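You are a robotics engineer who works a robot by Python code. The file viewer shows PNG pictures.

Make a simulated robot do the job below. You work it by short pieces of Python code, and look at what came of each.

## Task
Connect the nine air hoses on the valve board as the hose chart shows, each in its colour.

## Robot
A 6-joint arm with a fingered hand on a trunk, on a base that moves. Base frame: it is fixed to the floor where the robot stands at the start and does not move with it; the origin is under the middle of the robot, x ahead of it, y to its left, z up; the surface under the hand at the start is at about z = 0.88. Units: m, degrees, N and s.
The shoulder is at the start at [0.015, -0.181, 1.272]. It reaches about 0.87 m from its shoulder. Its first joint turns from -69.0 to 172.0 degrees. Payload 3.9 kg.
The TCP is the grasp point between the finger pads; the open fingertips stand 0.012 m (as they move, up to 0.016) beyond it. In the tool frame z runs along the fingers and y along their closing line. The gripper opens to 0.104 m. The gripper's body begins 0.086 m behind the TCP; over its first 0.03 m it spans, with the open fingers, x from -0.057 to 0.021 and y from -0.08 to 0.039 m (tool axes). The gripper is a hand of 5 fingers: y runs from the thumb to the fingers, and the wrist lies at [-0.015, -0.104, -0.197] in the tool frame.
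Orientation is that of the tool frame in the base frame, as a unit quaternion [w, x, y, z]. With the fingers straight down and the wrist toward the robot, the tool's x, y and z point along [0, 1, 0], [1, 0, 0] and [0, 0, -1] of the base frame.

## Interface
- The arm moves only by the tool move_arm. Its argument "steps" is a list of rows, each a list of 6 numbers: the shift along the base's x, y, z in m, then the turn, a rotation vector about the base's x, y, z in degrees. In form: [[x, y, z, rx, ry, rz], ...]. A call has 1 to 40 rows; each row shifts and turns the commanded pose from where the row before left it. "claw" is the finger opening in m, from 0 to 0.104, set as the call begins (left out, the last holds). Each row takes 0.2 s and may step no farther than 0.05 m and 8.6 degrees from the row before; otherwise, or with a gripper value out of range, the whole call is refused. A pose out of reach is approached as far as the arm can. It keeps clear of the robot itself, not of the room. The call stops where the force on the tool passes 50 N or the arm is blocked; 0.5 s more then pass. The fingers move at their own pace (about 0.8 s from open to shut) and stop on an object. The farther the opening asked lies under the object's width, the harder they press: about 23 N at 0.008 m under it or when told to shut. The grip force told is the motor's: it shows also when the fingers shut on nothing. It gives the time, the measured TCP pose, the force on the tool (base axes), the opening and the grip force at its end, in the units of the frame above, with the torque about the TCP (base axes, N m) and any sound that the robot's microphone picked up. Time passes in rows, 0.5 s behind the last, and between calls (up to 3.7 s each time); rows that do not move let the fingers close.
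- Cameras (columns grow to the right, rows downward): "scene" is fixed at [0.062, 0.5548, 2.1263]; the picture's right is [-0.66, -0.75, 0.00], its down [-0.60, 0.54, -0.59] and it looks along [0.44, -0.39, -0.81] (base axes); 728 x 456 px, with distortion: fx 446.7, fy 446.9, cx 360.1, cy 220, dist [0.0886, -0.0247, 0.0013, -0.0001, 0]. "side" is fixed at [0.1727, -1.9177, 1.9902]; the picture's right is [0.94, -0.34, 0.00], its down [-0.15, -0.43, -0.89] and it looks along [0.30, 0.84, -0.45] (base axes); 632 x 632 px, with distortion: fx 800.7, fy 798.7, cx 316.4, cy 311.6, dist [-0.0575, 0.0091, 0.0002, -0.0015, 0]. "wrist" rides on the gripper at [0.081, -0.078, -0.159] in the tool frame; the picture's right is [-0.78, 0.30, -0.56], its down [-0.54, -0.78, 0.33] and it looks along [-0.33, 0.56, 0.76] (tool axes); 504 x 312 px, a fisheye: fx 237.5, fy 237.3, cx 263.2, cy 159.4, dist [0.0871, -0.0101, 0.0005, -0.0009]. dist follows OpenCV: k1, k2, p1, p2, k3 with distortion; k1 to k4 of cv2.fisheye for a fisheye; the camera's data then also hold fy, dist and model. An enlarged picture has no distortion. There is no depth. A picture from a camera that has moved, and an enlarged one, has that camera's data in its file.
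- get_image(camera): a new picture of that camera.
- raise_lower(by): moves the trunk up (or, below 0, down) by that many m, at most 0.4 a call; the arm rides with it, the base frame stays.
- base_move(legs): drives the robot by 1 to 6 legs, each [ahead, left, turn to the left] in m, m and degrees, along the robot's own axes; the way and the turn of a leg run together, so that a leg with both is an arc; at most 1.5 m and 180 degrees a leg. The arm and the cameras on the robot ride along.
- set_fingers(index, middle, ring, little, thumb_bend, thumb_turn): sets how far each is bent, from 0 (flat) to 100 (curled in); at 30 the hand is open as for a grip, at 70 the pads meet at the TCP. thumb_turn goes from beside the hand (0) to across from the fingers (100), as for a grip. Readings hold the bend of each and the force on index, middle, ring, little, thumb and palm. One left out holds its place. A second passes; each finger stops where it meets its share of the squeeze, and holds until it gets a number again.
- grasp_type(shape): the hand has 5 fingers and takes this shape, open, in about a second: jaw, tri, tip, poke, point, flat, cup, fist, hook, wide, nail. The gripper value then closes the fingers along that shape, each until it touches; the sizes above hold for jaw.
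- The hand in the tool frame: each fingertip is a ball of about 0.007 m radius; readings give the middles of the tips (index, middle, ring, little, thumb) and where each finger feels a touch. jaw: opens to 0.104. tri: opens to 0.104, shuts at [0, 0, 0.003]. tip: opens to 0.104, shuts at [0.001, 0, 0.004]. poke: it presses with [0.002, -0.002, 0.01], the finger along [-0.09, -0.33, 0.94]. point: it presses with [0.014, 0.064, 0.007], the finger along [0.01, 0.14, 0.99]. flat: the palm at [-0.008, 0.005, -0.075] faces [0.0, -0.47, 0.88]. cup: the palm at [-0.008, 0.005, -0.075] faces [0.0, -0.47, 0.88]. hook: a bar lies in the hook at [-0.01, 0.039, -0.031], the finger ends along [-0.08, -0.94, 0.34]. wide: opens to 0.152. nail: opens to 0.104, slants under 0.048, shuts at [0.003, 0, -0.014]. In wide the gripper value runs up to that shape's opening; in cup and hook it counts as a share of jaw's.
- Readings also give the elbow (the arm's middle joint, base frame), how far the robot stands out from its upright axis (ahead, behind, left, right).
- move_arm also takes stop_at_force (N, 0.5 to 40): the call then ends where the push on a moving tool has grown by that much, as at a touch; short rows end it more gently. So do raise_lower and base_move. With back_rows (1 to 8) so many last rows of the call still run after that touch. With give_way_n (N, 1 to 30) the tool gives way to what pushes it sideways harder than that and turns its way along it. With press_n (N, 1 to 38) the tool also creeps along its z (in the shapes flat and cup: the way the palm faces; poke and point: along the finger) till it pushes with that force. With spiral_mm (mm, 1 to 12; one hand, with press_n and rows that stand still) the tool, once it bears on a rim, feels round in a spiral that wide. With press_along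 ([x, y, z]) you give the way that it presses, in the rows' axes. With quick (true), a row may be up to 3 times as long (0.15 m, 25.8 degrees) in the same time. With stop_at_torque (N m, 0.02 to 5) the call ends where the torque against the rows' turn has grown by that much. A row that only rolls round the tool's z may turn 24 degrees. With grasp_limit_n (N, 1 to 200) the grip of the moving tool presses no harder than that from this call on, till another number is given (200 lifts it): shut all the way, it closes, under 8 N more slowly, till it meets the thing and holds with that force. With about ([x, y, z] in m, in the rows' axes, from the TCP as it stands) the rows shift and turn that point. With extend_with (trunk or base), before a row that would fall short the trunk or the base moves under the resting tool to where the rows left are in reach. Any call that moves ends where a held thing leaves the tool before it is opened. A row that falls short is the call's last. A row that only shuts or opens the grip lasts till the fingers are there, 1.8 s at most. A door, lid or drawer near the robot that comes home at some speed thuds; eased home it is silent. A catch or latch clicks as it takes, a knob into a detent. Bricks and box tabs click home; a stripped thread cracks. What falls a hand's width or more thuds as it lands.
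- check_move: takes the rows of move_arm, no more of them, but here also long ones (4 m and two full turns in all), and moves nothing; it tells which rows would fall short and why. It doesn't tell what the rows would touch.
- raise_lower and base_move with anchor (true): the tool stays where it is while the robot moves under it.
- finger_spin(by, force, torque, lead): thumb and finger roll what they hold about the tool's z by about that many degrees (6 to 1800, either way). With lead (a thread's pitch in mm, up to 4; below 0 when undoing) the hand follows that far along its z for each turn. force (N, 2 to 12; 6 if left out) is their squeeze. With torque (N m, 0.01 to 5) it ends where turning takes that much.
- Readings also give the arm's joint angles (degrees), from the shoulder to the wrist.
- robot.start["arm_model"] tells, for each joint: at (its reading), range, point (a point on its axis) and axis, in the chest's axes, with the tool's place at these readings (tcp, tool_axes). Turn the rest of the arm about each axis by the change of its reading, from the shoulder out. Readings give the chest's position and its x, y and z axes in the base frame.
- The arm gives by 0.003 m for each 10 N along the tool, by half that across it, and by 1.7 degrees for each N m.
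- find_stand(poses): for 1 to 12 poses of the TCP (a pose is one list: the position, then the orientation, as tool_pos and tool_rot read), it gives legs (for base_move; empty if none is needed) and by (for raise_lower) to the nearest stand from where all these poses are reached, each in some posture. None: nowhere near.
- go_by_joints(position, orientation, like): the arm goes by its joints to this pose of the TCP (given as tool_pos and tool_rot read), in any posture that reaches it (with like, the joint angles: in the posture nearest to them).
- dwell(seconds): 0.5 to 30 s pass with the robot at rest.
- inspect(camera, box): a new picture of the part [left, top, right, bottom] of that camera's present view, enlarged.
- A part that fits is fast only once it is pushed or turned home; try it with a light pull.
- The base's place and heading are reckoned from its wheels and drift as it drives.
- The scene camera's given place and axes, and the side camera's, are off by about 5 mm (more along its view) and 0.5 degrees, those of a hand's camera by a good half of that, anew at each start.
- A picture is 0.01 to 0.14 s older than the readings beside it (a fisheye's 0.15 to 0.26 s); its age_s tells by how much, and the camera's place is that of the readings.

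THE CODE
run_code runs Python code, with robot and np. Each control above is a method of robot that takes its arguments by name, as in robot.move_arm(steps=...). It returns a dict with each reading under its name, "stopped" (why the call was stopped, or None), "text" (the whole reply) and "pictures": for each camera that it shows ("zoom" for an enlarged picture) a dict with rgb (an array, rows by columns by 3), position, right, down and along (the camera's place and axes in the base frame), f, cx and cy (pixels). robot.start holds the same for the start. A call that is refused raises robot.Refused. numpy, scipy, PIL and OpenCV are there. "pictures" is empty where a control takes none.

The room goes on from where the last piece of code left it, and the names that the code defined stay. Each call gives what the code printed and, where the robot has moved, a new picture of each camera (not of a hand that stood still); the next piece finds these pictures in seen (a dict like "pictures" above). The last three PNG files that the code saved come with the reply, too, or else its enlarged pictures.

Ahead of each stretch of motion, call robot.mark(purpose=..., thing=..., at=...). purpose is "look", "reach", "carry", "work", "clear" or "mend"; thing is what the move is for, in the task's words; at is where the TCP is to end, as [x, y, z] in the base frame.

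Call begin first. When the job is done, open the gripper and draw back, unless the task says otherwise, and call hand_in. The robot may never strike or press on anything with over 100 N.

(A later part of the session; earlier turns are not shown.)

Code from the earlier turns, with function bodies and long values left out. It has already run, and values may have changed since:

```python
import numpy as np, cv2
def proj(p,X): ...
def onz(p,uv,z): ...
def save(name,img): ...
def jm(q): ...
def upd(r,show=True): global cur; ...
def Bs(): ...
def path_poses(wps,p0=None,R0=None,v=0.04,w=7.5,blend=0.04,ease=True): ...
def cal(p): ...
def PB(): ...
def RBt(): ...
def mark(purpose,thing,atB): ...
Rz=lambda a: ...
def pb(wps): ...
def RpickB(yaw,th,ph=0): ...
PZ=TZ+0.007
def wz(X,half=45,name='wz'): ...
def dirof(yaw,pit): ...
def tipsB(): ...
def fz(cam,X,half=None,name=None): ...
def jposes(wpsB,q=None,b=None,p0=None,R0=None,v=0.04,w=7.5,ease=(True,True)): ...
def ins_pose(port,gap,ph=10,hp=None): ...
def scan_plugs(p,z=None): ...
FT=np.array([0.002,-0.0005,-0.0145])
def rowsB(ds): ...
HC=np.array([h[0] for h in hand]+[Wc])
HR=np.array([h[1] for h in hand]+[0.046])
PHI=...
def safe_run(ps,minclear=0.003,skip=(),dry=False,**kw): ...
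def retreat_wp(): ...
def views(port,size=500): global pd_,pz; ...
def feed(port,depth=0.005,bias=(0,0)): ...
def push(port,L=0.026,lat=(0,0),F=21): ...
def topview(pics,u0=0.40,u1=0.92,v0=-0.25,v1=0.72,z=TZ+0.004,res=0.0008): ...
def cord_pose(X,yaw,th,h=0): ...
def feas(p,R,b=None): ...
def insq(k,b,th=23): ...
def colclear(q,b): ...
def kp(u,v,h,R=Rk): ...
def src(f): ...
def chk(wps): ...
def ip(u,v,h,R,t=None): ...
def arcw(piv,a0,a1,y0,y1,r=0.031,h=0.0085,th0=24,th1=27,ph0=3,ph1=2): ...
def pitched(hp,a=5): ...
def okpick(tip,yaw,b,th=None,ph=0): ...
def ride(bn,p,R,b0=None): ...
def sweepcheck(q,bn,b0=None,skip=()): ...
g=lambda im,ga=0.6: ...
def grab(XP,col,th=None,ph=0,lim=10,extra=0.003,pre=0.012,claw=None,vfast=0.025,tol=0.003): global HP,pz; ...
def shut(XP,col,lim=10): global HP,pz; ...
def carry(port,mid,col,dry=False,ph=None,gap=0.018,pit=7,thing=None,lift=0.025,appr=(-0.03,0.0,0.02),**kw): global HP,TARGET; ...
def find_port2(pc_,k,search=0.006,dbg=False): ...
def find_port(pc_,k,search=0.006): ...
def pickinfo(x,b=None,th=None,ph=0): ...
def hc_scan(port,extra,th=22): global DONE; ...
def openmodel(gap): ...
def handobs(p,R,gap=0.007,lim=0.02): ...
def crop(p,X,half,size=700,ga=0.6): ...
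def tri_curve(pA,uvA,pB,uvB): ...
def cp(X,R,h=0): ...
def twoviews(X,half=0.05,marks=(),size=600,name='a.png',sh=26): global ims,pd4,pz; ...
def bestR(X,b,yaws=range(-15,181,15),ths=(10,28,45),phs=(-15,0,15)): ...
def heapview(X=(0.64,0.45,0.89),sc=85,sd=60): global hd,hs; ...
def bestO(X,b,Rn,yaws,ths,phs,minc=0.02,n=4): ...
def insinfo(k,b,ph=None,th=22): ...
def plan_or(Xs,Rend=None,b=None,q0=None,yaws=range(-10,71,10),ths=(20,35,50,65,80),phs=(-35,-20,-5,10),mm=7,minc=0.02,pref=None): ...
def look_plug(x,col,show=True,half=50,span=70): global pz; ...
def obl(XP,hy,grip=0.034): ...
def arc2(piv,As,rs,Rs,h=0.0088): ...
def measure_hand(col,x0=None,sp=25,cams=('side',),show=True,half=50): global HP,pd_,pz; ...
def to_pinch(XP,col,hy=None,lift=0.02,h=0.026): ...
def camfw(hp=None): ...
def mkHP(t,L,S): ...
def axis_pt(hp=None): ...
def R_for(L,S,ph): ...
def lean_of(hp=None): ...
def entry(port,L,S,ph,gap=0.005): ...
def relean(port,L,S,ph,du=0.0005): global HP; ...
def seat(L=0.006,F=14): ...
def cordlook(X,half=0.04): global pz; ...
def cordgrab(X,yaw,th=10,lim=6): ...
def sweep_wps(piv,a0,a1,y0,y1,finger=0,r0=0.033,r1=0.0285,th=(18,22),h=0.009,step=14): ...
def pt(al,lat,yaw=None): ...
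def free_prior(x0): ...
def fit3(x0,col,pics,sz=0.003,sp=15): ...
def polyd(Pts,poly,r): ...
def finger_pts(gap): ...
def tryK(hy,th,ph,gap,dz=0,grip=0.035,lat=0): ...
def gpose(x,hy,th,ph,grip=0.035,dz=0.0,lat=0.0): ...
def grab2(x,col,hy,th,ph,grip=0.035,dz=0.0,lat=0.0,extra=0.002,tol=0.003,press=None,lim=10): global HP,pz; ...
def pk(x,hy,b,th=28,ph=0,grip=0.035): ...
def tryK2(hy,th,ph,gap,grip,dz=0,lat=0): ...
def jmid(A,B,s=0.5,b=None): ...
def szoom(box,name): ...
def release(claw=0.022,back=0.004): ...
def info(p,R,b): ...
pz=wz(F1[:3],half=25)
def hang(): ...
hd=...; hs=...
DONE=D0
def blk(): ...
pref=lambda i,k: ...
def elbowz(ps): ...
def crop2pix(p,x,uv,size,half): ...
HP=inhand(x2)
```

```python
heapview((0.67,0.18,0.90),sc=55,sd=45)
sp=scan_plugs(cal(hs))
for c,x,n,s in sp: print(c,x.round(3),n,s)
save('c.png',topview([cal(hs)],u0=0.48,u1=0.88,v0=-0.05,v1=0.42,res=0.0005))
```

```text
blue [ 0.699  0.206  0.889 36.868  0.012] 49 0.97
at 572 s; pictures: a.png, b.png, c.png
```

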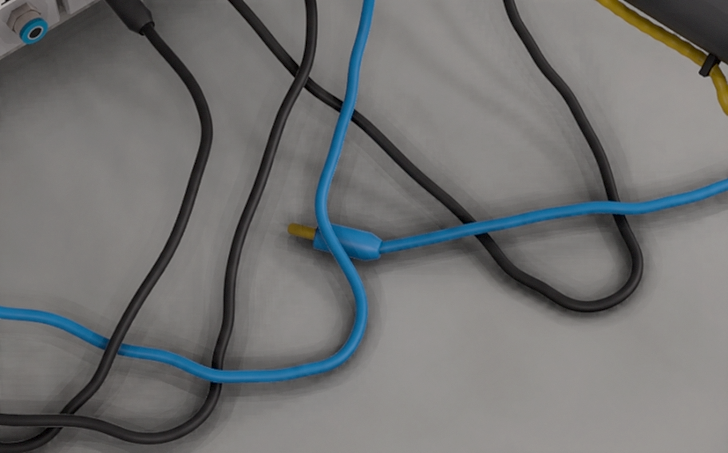

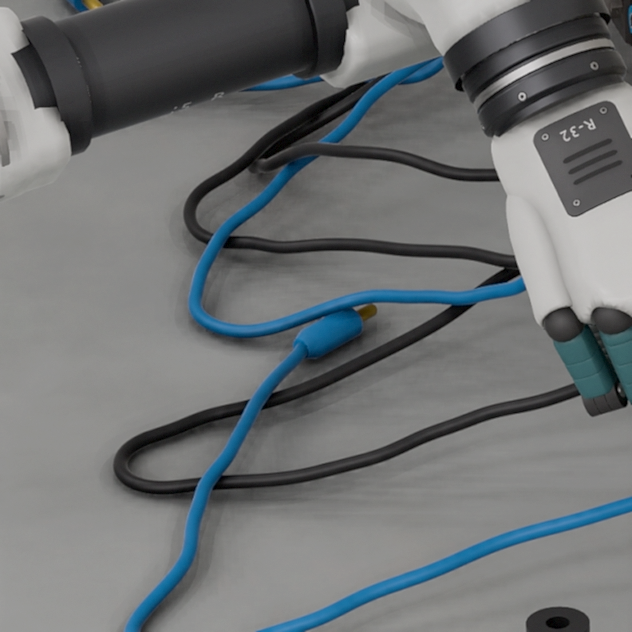

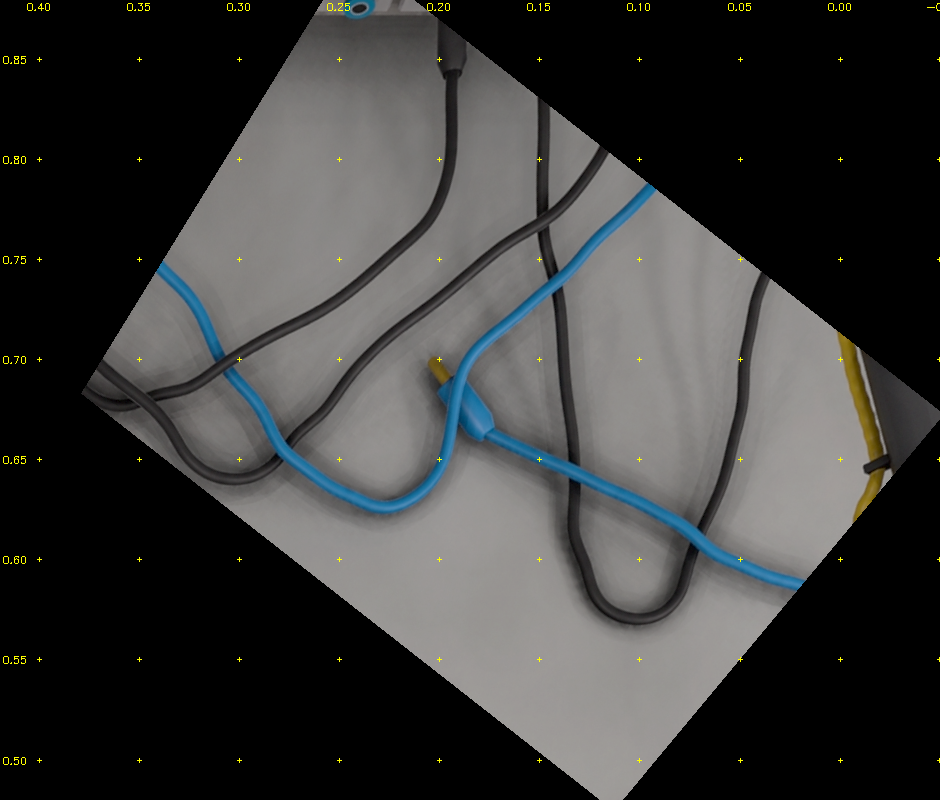

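```python
cs,cd=cal(hs),cal(hd)
A=[(368,10),(355,70),(345,115),(332,155),(321,200),(330,240),(350,275),(360,310),(348,352),(310,370),(260,376),(215,375),(160,357)]
B=[(520,287),(470,297),(420,296),(370,297),(330,308),(290,322),(250,331),(215,325),(198,308),(198,280),(215,245),(245,212),(280,180),(330,140)]
print(tri_curve(cs,A,cd,B).round(4))
A=[(385,247),(430,238),(480,228),(540,215),(600,207),(660,204),(720,187)]
B=[(305,347),(275,375),(255,405),(235,445),(207,480),(193,525),(185,565),(150,602),(133,630)]
print(tri_curve(cs,A,cd,B).round(4))
Fp=sp[0][1]; print(FT, HC.round(3)[10:], HR.round(3)[10:])
```

```text
[[0.7473 0.1172 0.9377 0.0032]
 [0.7344 0.1377 0.9232 0.0001]
 [0.7194 0.1548 0.9167 0.0001]
 [0.6734 0.1908 0.9727 0.    ]
 [0.6647 0.2044 0.958  0.0001]
 [0.6516 0.2096 0.9442 0.0001]
 [0.6373 0.2095 0.9313 0.    ]
 [0.6408 0.2043 0.8873 0.    ]
 [0.6264 0.2223 0.8882 0.0009]
 [0.6355 0.2385 0.8739 0.    ]
 [0.6549 0.2557 0.8592 0.    ]
 [0.65   0.2807 0.8964 0.    ]
 [0.6701 0.2973 0.9037 0.    ]]
[[0.661  0.1748 0.8889 0.    ]
 [0.6497 0.1557 0.8925 0.    ]
 [0.6382 0.1339 0.8947 0.    ]
 [0.6256 0.1068 0.8957 0.0001]
 [0.6115 0.0807 0.895  0.0001]
 [0.5963 0.0551 0.8913 0.0001]
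 [0.5867 0.0248 0.8893 0.    ]]
[ 0.002  -0.0005 -0.0145] [[-0.042 -0.005 -0.1  ]
 [-0.042  0.022 -0.084]
 [ 0.    -0.035 -0.077]
 [ 0.    -0.038 -0.055]
 [ 0.001 -0.037 -0.038]
 [ 0.002 -0.034 -0.022]
 [ 0.008  0.038 -0.058]
 [ 0.006  0.038 -0.04 ]
 [ 0.005  0.025 -0.023]
 [-0.01   0.033 -0.06 ]
 [-0.01   0.03  -0.036]
 [-0.01   0.01  -0.03 ]
 [-0.028  0.03  -0.06 ]
 [-0.028  0.027 -0.04 ]
 [-0.027  0.008 -0.036]
 [-0.046  0.025 -0.065]
 [-0.044  0.02  -0.048]
 [-0.04   0.003 -0.045]
 [ 0.085 -0.085 -0.168]
 [-0.015 -0.104 -0.197]] [0.017 0.017 0.018 0.013 0.01  0.01  0.01  0.01  0.008 0.01  0.01  0.01  0.01  0.01  0.01  0.01  0.01  0.01  0.021 0.046]
at 572 s; pictures: none, as the robot has not moved
```

```python
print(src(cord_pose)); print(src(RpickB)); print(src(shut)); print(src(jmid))
print('apex',onz(cal(seen['side']),(217,365),0.886).round(3))
for X,yaw in (((0.650,0.156,0.8925),62),((0.635,0.125,0.897),62),((0.555,0.168,0.89),72)):
    for th in (10,20,28):
        p,R=cord_pose(np.array(X),yaw,th,h=0.0); q=feas(p,R); print(X,yaw,th,None if q is None else (q.round(0),round(jm(q)),round(colclear(q,Bs())*1000)))
xF=np.array([0.575,0.235,PZ,72,0])
for hy in (55,62,72,80): print(hy,pk(xF,hy,Bs()))
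print(insinfo('3A',Bs(),0,24), PHI.get('3A'))
```

```text
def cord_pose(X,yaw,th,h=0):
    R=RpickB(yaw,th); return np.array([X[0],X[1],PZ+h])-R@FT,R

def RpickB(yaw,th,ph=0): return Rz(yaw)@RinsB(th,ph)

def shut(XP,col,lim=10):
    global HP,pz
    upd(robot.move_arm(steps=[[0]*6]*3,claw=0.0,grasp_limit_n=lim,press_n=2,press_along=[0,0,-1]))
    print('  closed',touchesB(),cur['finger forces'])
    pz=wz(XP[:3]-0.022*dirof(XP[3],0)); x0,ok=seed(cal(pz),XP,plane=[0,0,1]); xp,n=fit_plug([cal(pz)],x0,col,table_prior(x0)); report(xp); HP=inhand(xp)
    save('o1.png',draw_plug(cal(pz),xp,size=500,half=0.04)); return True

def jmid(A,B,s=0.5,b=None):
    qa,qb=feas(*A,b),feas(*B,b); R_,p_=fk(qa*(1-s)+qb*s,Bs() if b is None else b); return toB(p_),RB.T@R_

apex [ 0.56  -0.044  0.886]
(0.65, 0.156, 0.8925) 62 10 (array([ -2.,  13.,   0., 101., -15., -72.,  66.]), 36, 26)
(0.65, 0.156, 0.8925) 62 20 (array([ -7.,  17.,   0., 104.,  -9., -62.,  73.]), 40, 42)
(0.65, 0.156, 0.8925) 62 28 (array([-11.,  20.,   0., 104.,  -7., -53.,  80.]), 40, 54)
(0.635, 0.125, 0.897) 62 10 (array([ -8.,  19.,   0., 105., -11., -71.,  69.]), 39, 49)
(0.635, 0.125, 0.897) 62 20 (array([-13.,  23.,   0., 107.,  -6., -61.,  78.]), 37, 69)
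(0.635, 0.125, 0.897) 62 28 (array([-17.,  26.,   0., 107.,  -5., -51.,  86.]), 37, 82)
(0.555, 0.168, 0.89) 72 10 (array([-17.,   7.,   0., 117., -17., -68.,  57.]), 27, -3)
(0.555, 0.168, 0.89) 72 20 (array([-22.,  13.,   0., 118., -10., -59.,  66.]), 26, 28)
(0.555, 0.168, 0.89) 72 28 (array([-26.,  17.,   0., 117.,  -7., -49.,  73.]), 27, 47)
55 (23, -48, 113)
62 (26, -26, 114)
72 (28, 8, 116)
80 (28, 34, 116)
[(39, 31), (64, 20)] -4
at 572 s; pictures: none, as the robot has not moved
```

```python
Xc=np.array([0.6505,0.157,0.8925]); p,R=cord_pose(Xc,62,20,h=0.03)
A_=(PB(),RBt()); B_=(p+[0,-0.01,0.03],R); m=jmid(A_,B_,0.5); print(m[0].round(3))
ps=jposes([m,B_,(p,R)]); mark('reach','blue cord behind its free plug',p-[0,0,0.03])
ok=safe_run(ps,claw=0.02)
pz=wz(np.array([0.655,0.165,0.89]),half=60); c=cal(pz); im=g(pz['rgb'],0.7).copy()
for X in [Xc,(0.661,0.1748,0.8889),(0.6382,0.1339,0.8947)]: cv2.drawMarker(im,tuple(int(v) for v in proj(c,np.array(X))),(255,0,255),cv2.MARKER_CROSS,8,1)
save('a.png',im); print(tipsB()[[0,4]].round(4))
```

```text
[0.743 0.049 0.93 ]
  sim 11 rows ok True margin 27 maxstep 6 q [ -6.  19.   0. 109.  -8. -68.  73.] {'board': (0.057, 0, 28), 'chart': (0.057, 0, 28), 'cyl': (0.057, 0, 28), 'ports': (0.054, 0, 5), 'table': (0.035, 10, 15), 'spacer': (0.041, 1, 18), 'plugs': (0.032, 1, 18)}
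    (0.78,-0.03,0.95) (0.75,0.04,0.93) (0.69,0.11,0.93) (0.65,0.16,0.90)
t 575.3 p [0.6585, 0.0991, 0.9024] F [0.2, 0.4, 0.2] T [-0.02, 0.0, 0.02] gap 0.0196 grip 0.1 q [-6.4, 17.5, 0.0, 108.1, -8.2, -68.3, 72.3] | stop: None ["joints allow a turn about the tool's z of: [70.0, -190.0]"]
[[0.6656 0.1485 0.9167]
 [0.6341 0.1638 0.9181]]
at 575 s; pictures: scene, wrist, side, a.png
```

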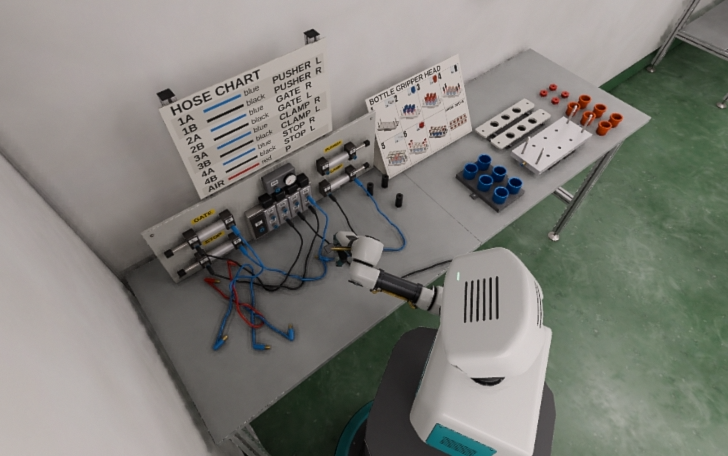

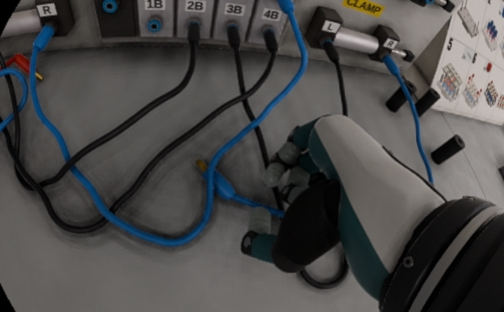

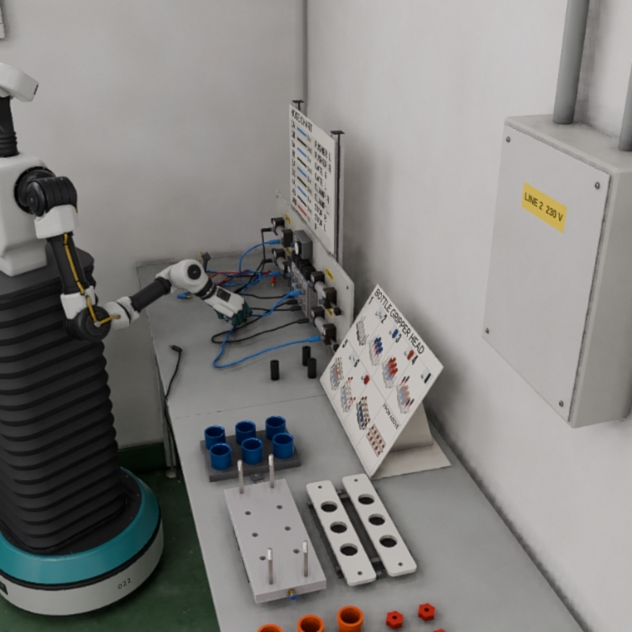

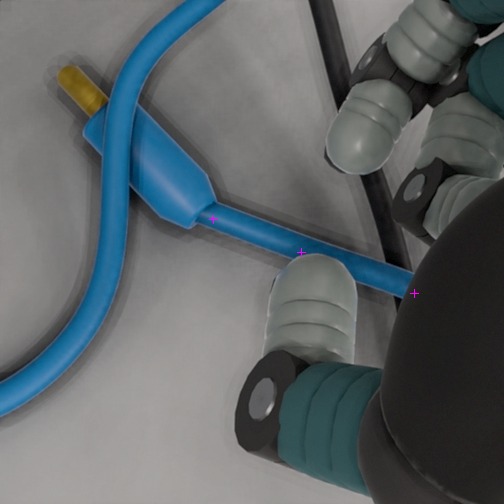

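```python
Xc=np.array([0.6515,0.1565,0.8925]); cordgrab(Xc,62,th=20,lim=8)
```

```text
t 577.5 p [0.6602, 0.1013, 0.8761] F [0.6, 0.7, 1.5] T [-0.06, -0.05, 0.06] gap 0.0204 grip 0.1 q [-6.1, 15.7, 0.0, 103.0, -10.2, -63.4, 71.7] | stop: stopped in row 5: the force on the tool changed by as much as was asked; the commanded pose now lies on the row's line, as far along as the tool got ["joints allow a turn about the tool's z of: [90.0, -200.0]", "stopped in row 5: the force on the tool changed by as much as was asked; the commanded pose now lies on the row's line, as far along as the tool got"]
[[0.6678 0.1491 0.8915]
 [0.6355 0.1661 0.8916]]
t 580.6 p [0.6602, 0.1012, 0.876] F [2.9, 0.4, 2.5] T [-0.06, -0.03, 0.05] gap 0.0035 grip 8.1 q [-6.1, 15.7, 0.0, 103.0, -10.2, -63.3, 71.7] | stop: None ['mean force: [2.2, 0.52, 2.43]', "joints allow a turn about the tool's z of: [90.0, -200.0]"]
[[0.6642 0.1525 0.892 ]
 [0.6481 0.1596 0.8934]]
at 581 s; pictures: scene, wrist, side, a.png
```

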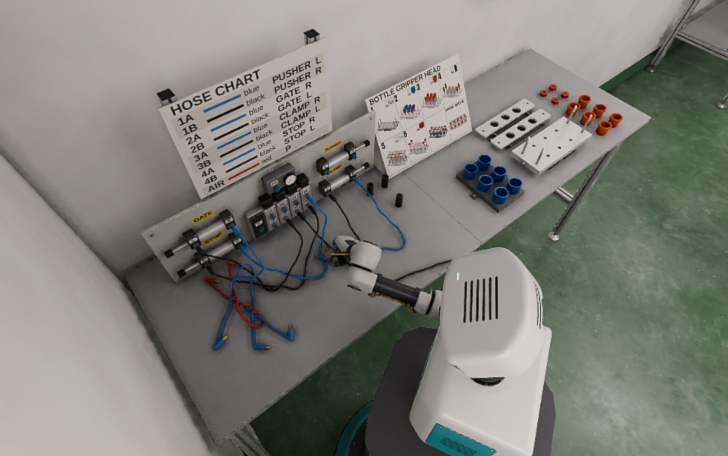

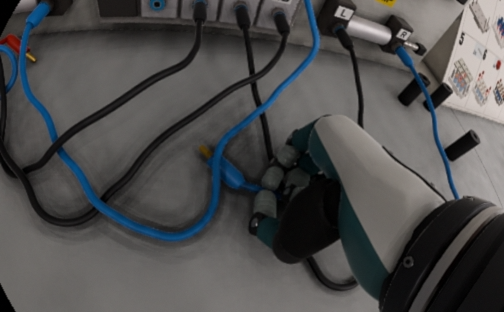

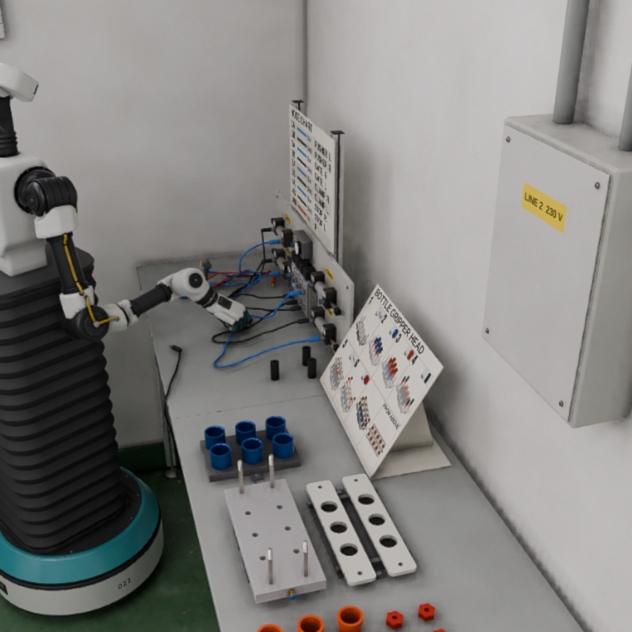

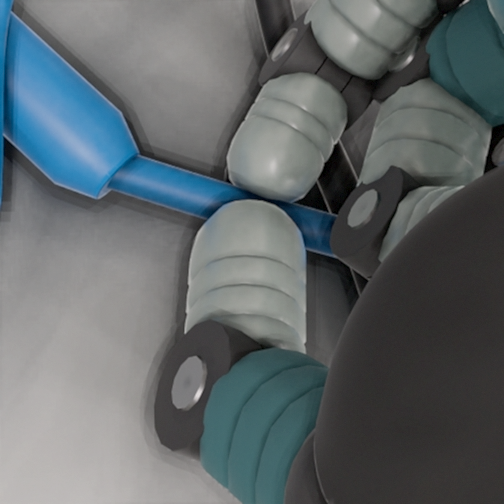

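```python
p0=PB(); R0=RBt(); pe,Re=cord_pose(np.array([0.555,0.17,0]),70,20,h=0.001)
w=[(p0+[-0.018,-0.027,0.010],R0),(p0+[-0.065,-0.022,0.02],Rz(3)@R0),(pe+[0,-0.004,0.01],Re),(pe,Re)]
mark('carry','free blue plug out from under the 4A hose',pe)
ps=path_poses(pb(w),v=0.018,w=5); ok=safe_run(ps,skip=('table',),stop_at_force=6) if False else safe_run(ps,skip=('table',))
pz=wz(np.array([0.565,0.2,0.89]),half=60); save('a.png',g(pz['rgb'],0.7)); print(tipsB()[[0,4]].round(4))
```

```text
sim 9 rows ok True margin 25 maxstep 3 q [-21.  11.   0. 118. -12. -60.  67.] {}
    (0.62,0.14,0.89) (0.58,0.15,0.89) (0.56,0.17,0.88)
t 583.2 p [0.5645, 0.1229, 0.8744] F [-0.2, -0.2, -0.5] T [-0.02, -0.02, -0.02] gap 0.0033 grip 8.2 q [-21.0, 9.4, 0.0, 117.4, -13.2, -60.3, 65.1] | stop: None ["joints allow a turn about the tool's z of: [80.0, -190.0]"]
[[0.5679 0.1675 0.8904]
 [0.551  0.1725 0.8918]]
at 583 s; pictures: scene, wrist, side, a.png
```

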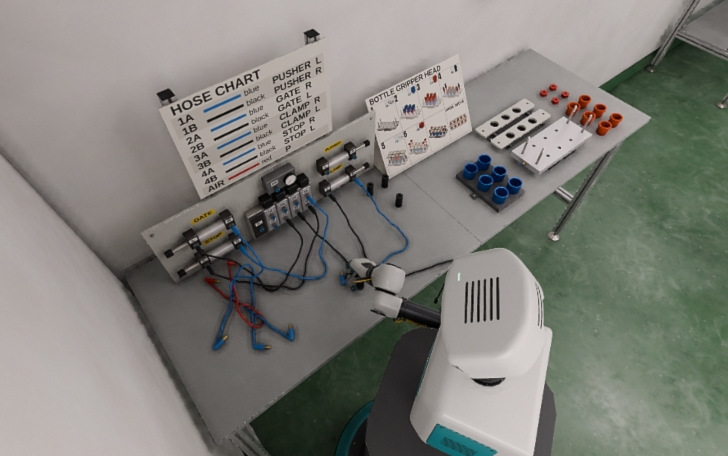

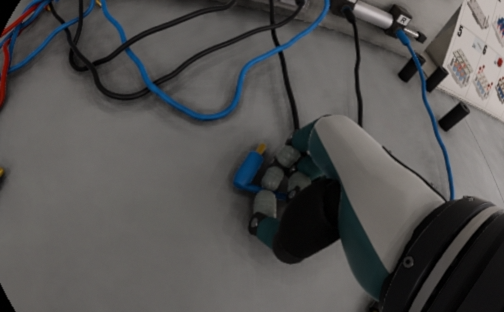

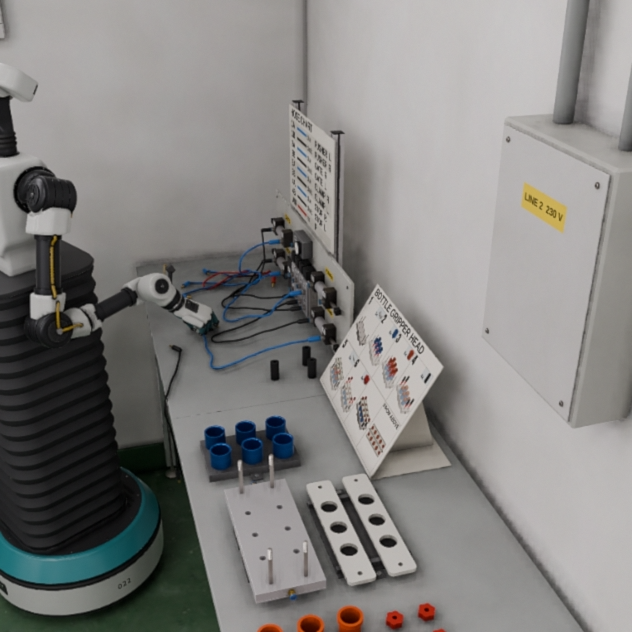

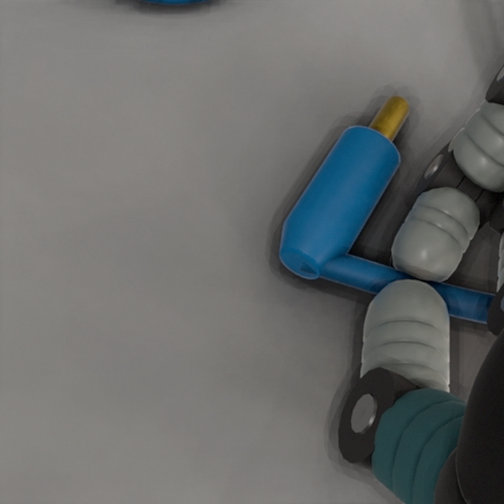

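```python
p0=PB(); R0=RBt(); dd=dirof(78,0)
w=[(p0+0.02*dd+[-0.005,0,0.035],R0),(p0+0.046*dd+[-0.008,0,0.054],R0)]
mark('carry','lay the free blue plug straight',p0+[-0.008,-0.01,0])
ps=path_poses(pb(w),v=0.02,w=5); ok=safe_run(ps,skip=('table',))
pz=wz(PB()+[0.005,0.03,-0.02],half=60); save('a.png',g(pz['rgb'],0.7)); pd_=fz('side',PB()+[0.005,0.03,-0.02],half=30); save('b.png',g(pd_['rgb'],0.7))
```

```text
sim 5 rows ok True margin 20 maxstep 3 q [-14.   0.   0. 124. -17. -72.  56.] {}
    (0.56,0.19,0.90) (0.56,0.22,0.93)
NOT RUN True {} would fall short: row 5 (row 5: the arm would meet the robot's body; short by 0.009 m and 0.0 degrees; the last pose is in reach with the trunk moved by -0.1 m; with extend_with the robot looks for a place from which the rows are in reach)
at 583 s; pictures: scene, wrist, side, a.png, b.png
```

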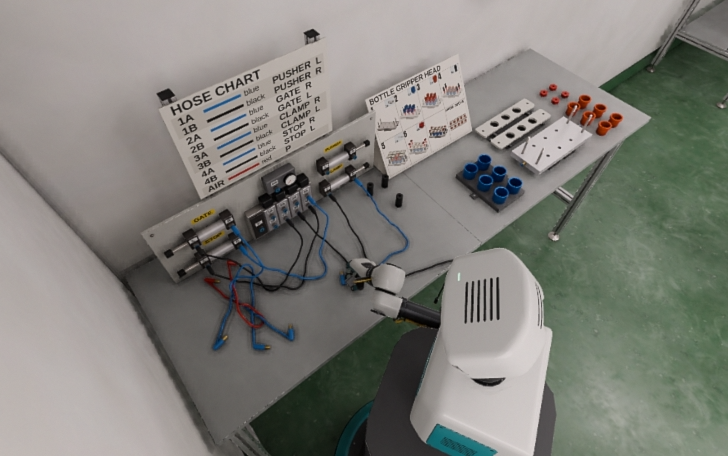

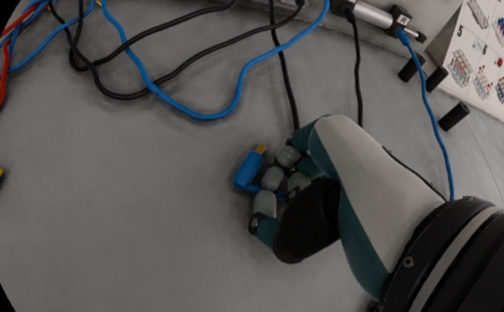

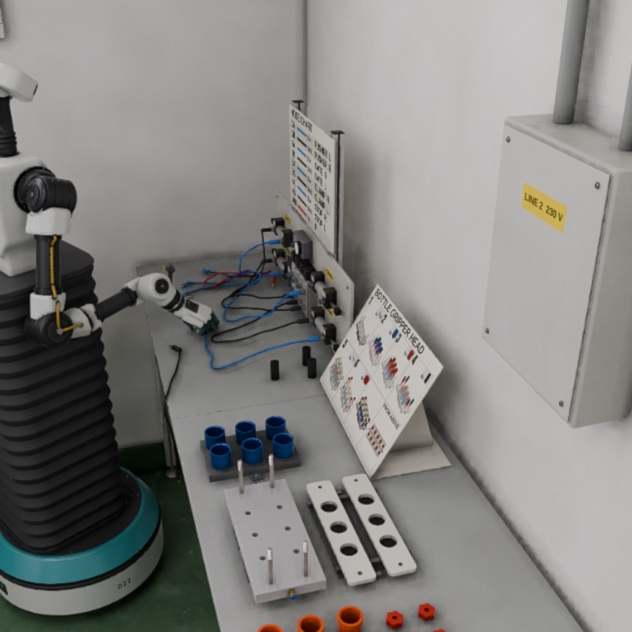

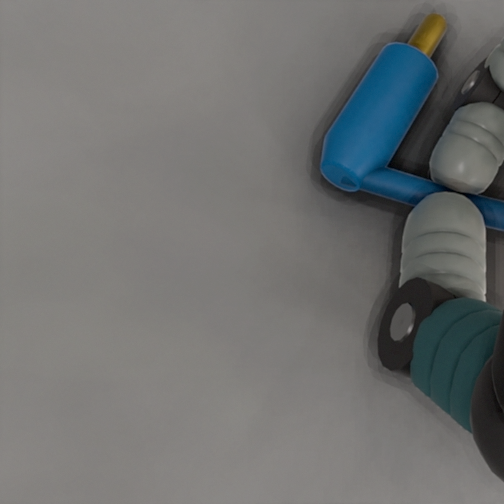

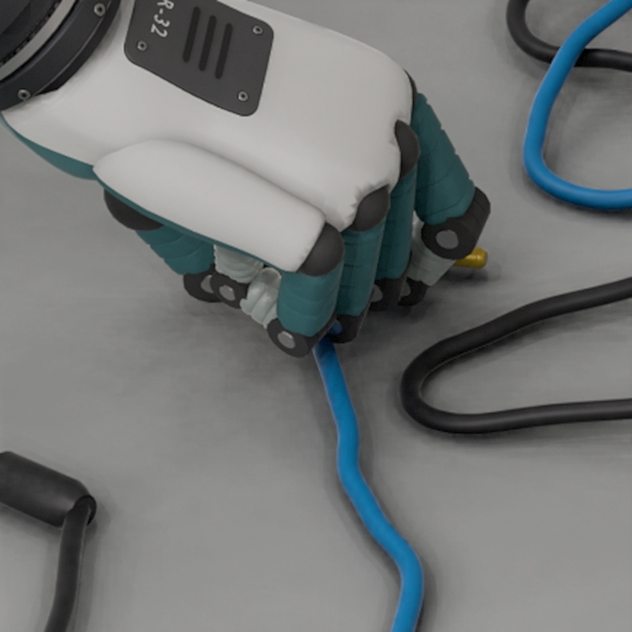

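```python
def about_ft(dyaw,dp,p0=None,R0=None):
    p0=PB() if p0 is None else p0; R0=RBt() if R0 is None else R0
    R=Rz(dyaw)@R0; return p0+R0@FT+np.array(dp)-R@FT,R
w=[about_ft(8,0.02*dd+[-0.002,0,0.035]),about_ft(15,0.044*dd+[-0.003,0,0.054])]
ps=path_poses(pb(w),v=0.02,w=5); ok=safe_run(ps,skip=('table',))
if ok:
    pz=wz(PB()+[0.005,0.03,-0.02],half=60); save('a.png',g(pz['rgb'],0.7)); pd_=fz('side',PB()+[0.005,0.03,-0.02],half=30); save('b.png',g(pd_['rgb'],0.7))
```

```text
sim 5 rows ok True margin 18 maxstep 4 q [-16.  12.   0. 126.  -0. -69.  49.] {}
    (0.56,0.19,0.90) (0.56,0.22,0.93)
t 584.6 p [0.5739, 0.1657, 0.9274] F [-0.5, 0.1, -0.1] T [0.01, -0.01, 0.02] gap 0.0033 grip 7.8 q [-15.2, 9.8, 0.0, 125.1, -1.4, -69.4, 47.3] | stop: None ["joints allow a turn about the tool's z of: [20.0, -160.0]"]
at 585 s; pictures: scene, wrist, side, a.png, b.png
```

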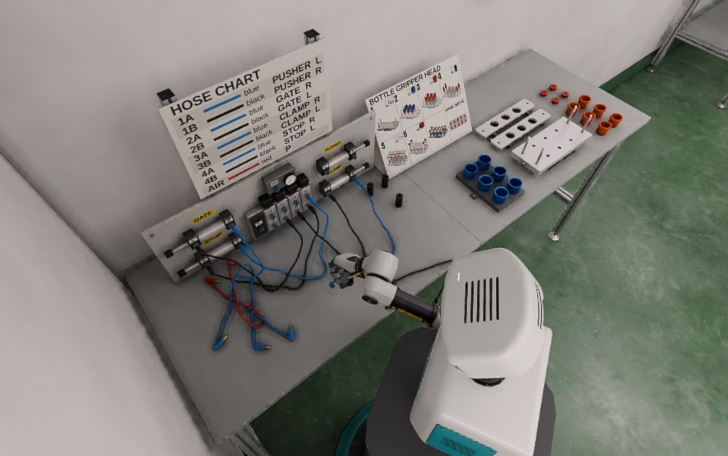

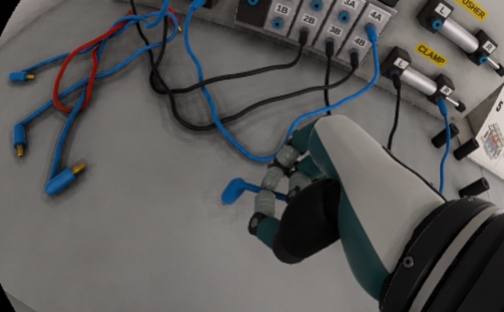

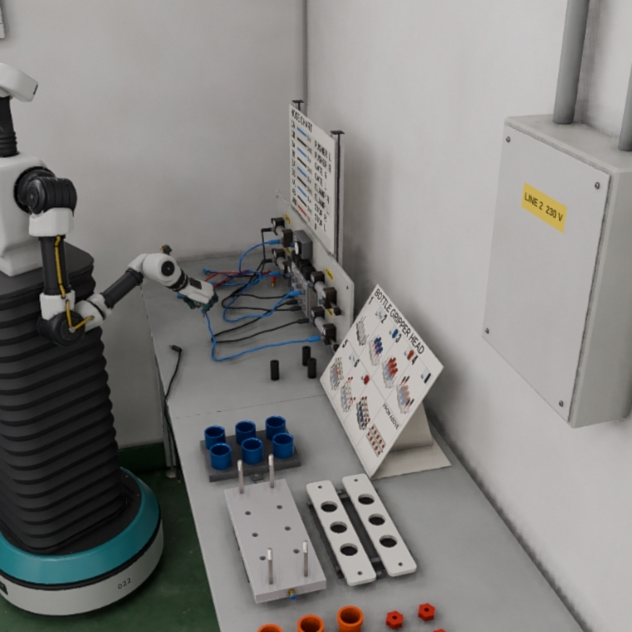

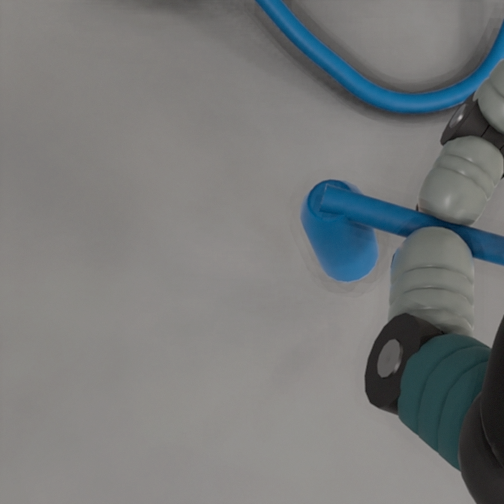

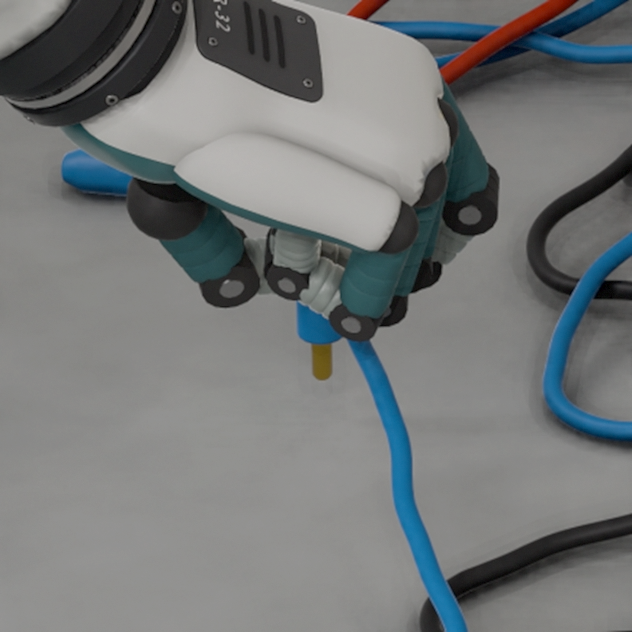

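```python
dd=dirof(75,0)
w=[about_ft(0,-b*dd-[0,0,h]) for b,h in ((0.007,0.012),(0.023,0.019),(0.039,0.033),(0.053,0.0535))]
ps=path_poses(pb(w),v=0.013,w=5); ok=safe_run(ps,skip=('table',))
pz=wz(PB()+[0.005,0.04,0.005],half=60); save('a.png',g(pz['rgb'],0.7)); print(tipsB()[[0,4]].round(4)); 
for c,x,n,s in scan_plugs(cal(pz)): print(c,x.round(4),n,s)
```

```text
sim 7 rows ok True margin 19 maxstep 3 q [-26.  22.   0. 120.   2. -53.  58.] {}
    (0.56,0.21,0.92) (0.55,0.19,0.90) (0.55,0.17,0.88)
t 590.7 p [0.5553, 0.1153, 0.8721] F [-0.3, -0.7, 0.0] T [0.0, -0.04, 0.02] gap 0.0032 grip 3.8 q [-25.5, 20.0, 0.0, 119.5, 1.6, -53.8, 55.9] | stop: None ['touch: [[-0.0015, 0.0151, -0.0088], -, -, -, -]', "joints allow a turn about the tool's z of: [80.0, -170.0]"]
[[0.5606 0.1624 0.8881]
 [0.5429 0.1629 0.8895]]
blue [ 0.5587  0.227   0.889  86.5358  0.1122] 54 0.94
at 591 s; pictures: scene, wrist, side, a.png
```

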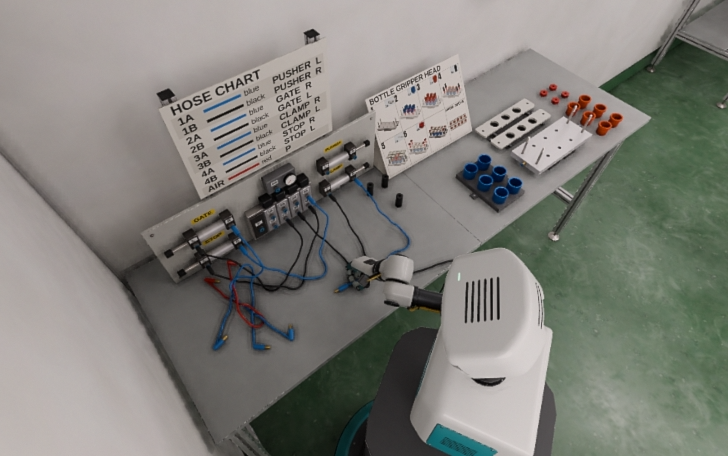

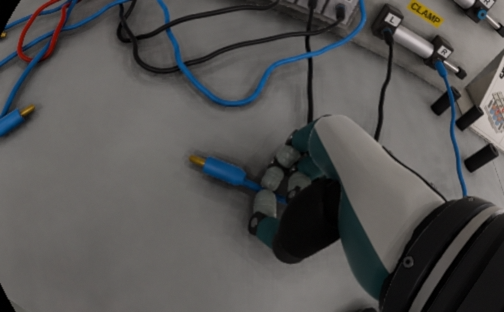

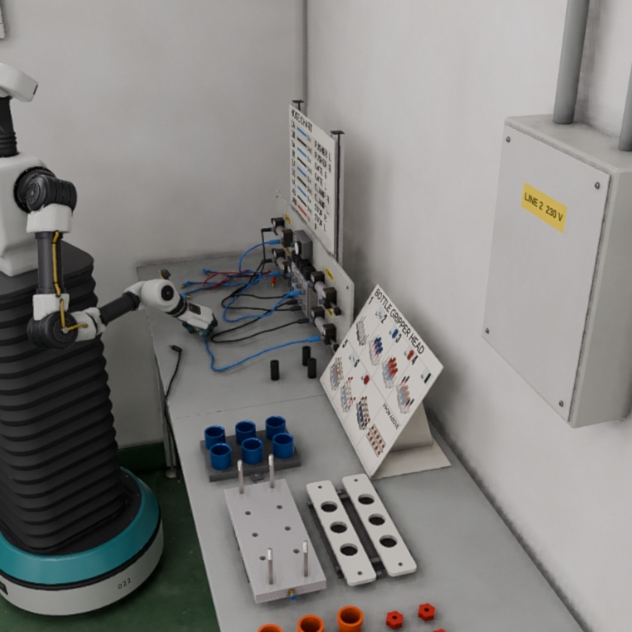

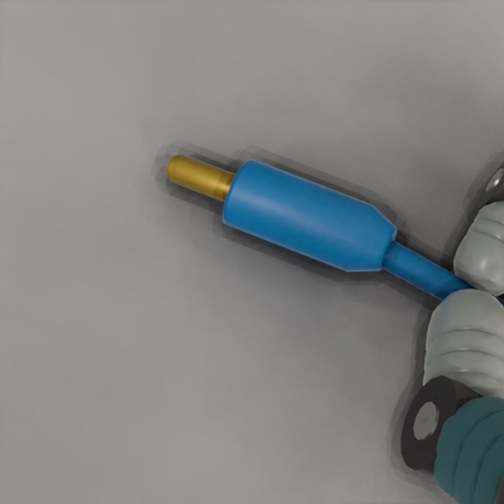

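```python
xF=scan_plugs(cal(pz))[0][1]
p,R=gpose(xF,85,28,0,0.035); mark('reach','free blue plug for port 3A',p)
upd(robot.move_arm(steps=rowsB([[0,0,0.001],[0,0,0.003]]),claw=0.023))
w=[(0.5*(PB()+p)+[0,0,0.012],RpickB(85,24)),(p+[0,0,0.016],R)]
ok=safe_run(path_poses(pb(w),v=0.02,w=5),skip=('table',))
XP=look_plug(xF,'blue'); print(XP)
```

```text
t 591.8 p [0.556, 0.1145, 0.8775] F [-0.3, -0.3, 0.9] T [-0.01, 0.02, 0.05] gap 0.0223 grip 0.1 q [-25.7, 20.5, 0.0, 120.3, 1.8, -54.5, 56.3] | stop: None ["joints allow a turn about the tool's z of: [80.0, -170.0]"]
  sim 3 rows ok True margin 23 maxstep 2 q [-24.  21.   0. 120.   7. -50.  59.] {}
    (0.56,0.20,0.89)
t 593.0 p [0.5686, 0.1463, 0.8901] F [0.9, 0.5, 0.6] T [-0.02, 0.04, 0.01] gap 0.023 grip 0.0 q [-23.4, 19.5, 0.0, 120.0, 7.2, -50.9, 56.4] | stop: None ["joints allow a turn about the tool's z of: [80.0, -180.0]"]
plug [ 0.5601  0.2275  0.889  82.7935  0.0683] [48] moved [1.4 0.5 0. ] -3.7 True
[ 0.5601  0.2275  0.889  82.7935  0.0683]
at 593 s; pictures: scene, wrist, side, o1.png
```

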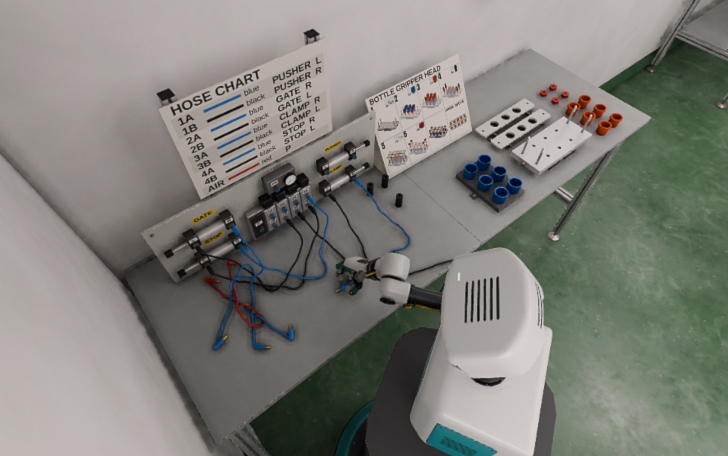

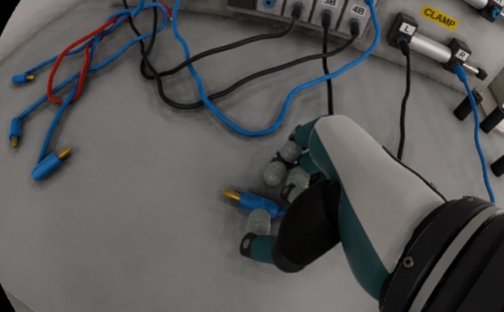

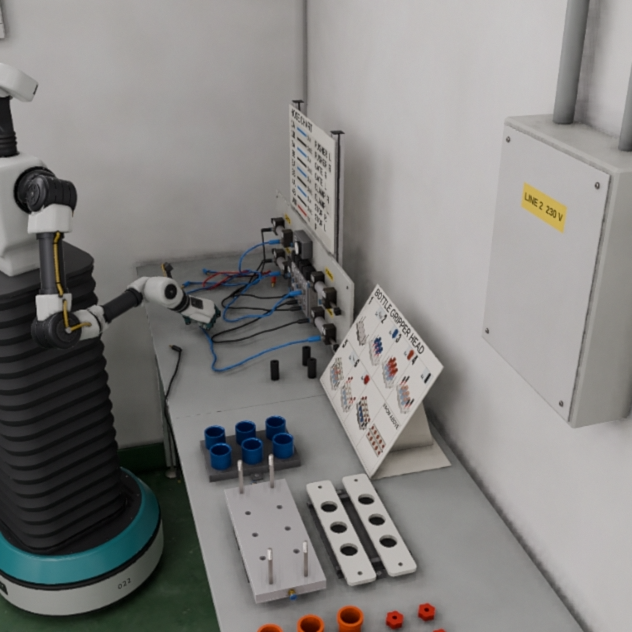

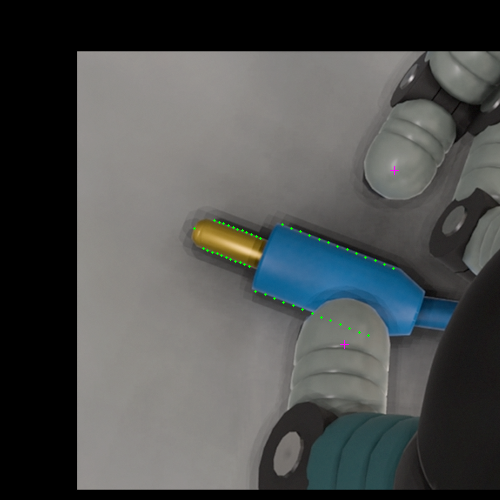

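```python
grab(obl(XP,84,0.035),'blue',extra=0.004,pre=0.008,vfast=0.008)
print(camfw())
TARGET='3A'
for pit in (0,-3,-6):
  for ph in (-10,-4,2,8):
    hp=pitched(HP,pit); p,R=ins_pose('3A',-0.021,ph,hp=hp); q=feas(p,R); print(pit,ph,handobs(p,R),None if q is None else q.round(0))
```

```text
t 594.6 p [0.5678, 0.1463, 0.8743] F [-1.1, -1.0, 0.6] T [-0.02, 0.04, 0.0] gap 0.0233 grip 0.1 q [-23.0, 17.1, 0.0, 117.4, 5.3, -49.3, 56.1] | stop: stopped in row 5: the force on the tool changed by as much as was asked; the commanded pose now lies on the row's line, as far along as the tool got ['touch: [-, -, -, -, [-0.0017, -0.0224, -0.0072]]', "joints allow a turn about the tool's z of: [90.0, -180.0]", "stopped in row 5: the force on the tool changed by as much as was asked; the commanded pose now lies on the row's line, as far along as the tool got"]
  down: err [ 0.5 -0.3  0.5] tips z [0.8889 0.8897] [None, None, None, None, array([0.5345, 0.1949, 0.8814])]
t 596.5 p [0.5679, 0.1461, 0.8739] F [0.2, -0.2, 1.5] T [-0.04, -0.02, 0.01] gap 0.0071 grip 9.9 q [-23.0, 17.1, 0.0, 117.3, 5.2, -49.1, 56.1] | stop: None ['mean force: [-0.27, 0.46, 2.29]', 'touch: [[0.0036, 0.0041, -0.0136], -, -, -, [0.0018, -0.0094, -0.0139]]', "joints allow a turn about the tool's z of: [90.0, -180.0]"]
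  closed [array([0.5611, 0.1936, 0.8891]), None, None, None, array([0.5475, 0.1933, 0.8885])] [8.6, 0.0, 0.0, 0.0, 9.3, 0.0]
in hand: tip [ 0.0314 -0.0054  0.0013] lean 27.9 skew -2.6 grip@32.5 mm, axis beyond contacts -0.1 mm, lateral -1.3
-28.2
0 -10 {'valve': (19, 15), 'reg': (17, 28), 'ports': (6, 15), 'plugs': (7, 18)} [ 46.   7.   0.  38. -50. -85. 130.]
0 -4 {'valve': (19, 15), 'reg': (12, 28), 'ports': (7, 15), 'plugs': (4, 18)} [ 45.   8.   0.  44. -43. -86. 128.]
0 2 {'valve': (19, 15), 'reg': (16, 28), 'ports': (8, 15), 'plugs': (1, 20)} [ 43.   9.   0.  49. -37. -87. 127.]
0 8 {'valve': (19, 15), 'ports': (9, 18), 'plugs': (-2, 20)} [ 42.  10.   0.  54. -30. -87. 126.]
-3 -10 {'valve': (19, 15), 'ports': (6, 15), 'plugs': (7, 18)} [ 44.   6.   0.  41. -51. -84. 131.]
-3 -4 {'valve': (19, 15), 'reg': (18, 28), 'ports': (7, 15), 'plugs': (4, 20)} [ 43.   7.   0.  46. -45. -85. 130.]
-3 2 {'valve': (19, 15), 'ports': (8, 15), 'plugs': (1, 20)} [ 42.   9.   0.  51. -38. -85. 129.]
-3 8 {'valve': (19, 15), 'ports': (9, 18), 'plugs': (-2, 20)} [ 40.  10.   0.  56. -31. -86. 128.]
-6 -10 {'valve': (20, 15), 'ports': (7, 15), 'plugs': (7, 20)} [ 42.   6.   0.  43. -53. -83. 133.]
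-6 -4 {'valve': (20, 15), 'ports': (7, 15), 'plugs': (3, 20)} [ 41.   7.   0.  48. -46. -83. 132.]
-6 2 {'valve': (20, 15), 'ports': (8, 15), 'plugs': (0, 20)} [ 40.   8.   0.  53. -40. -84. 131.]
-6 8 {'valve': (20, 15), 'ports': (10, 15), 'plugs': (-2, 20)} [ 39.  10.   0.  57. -33. -84. 130.]
at 597 s; pictures: scene, wrist, side, o1.png
```

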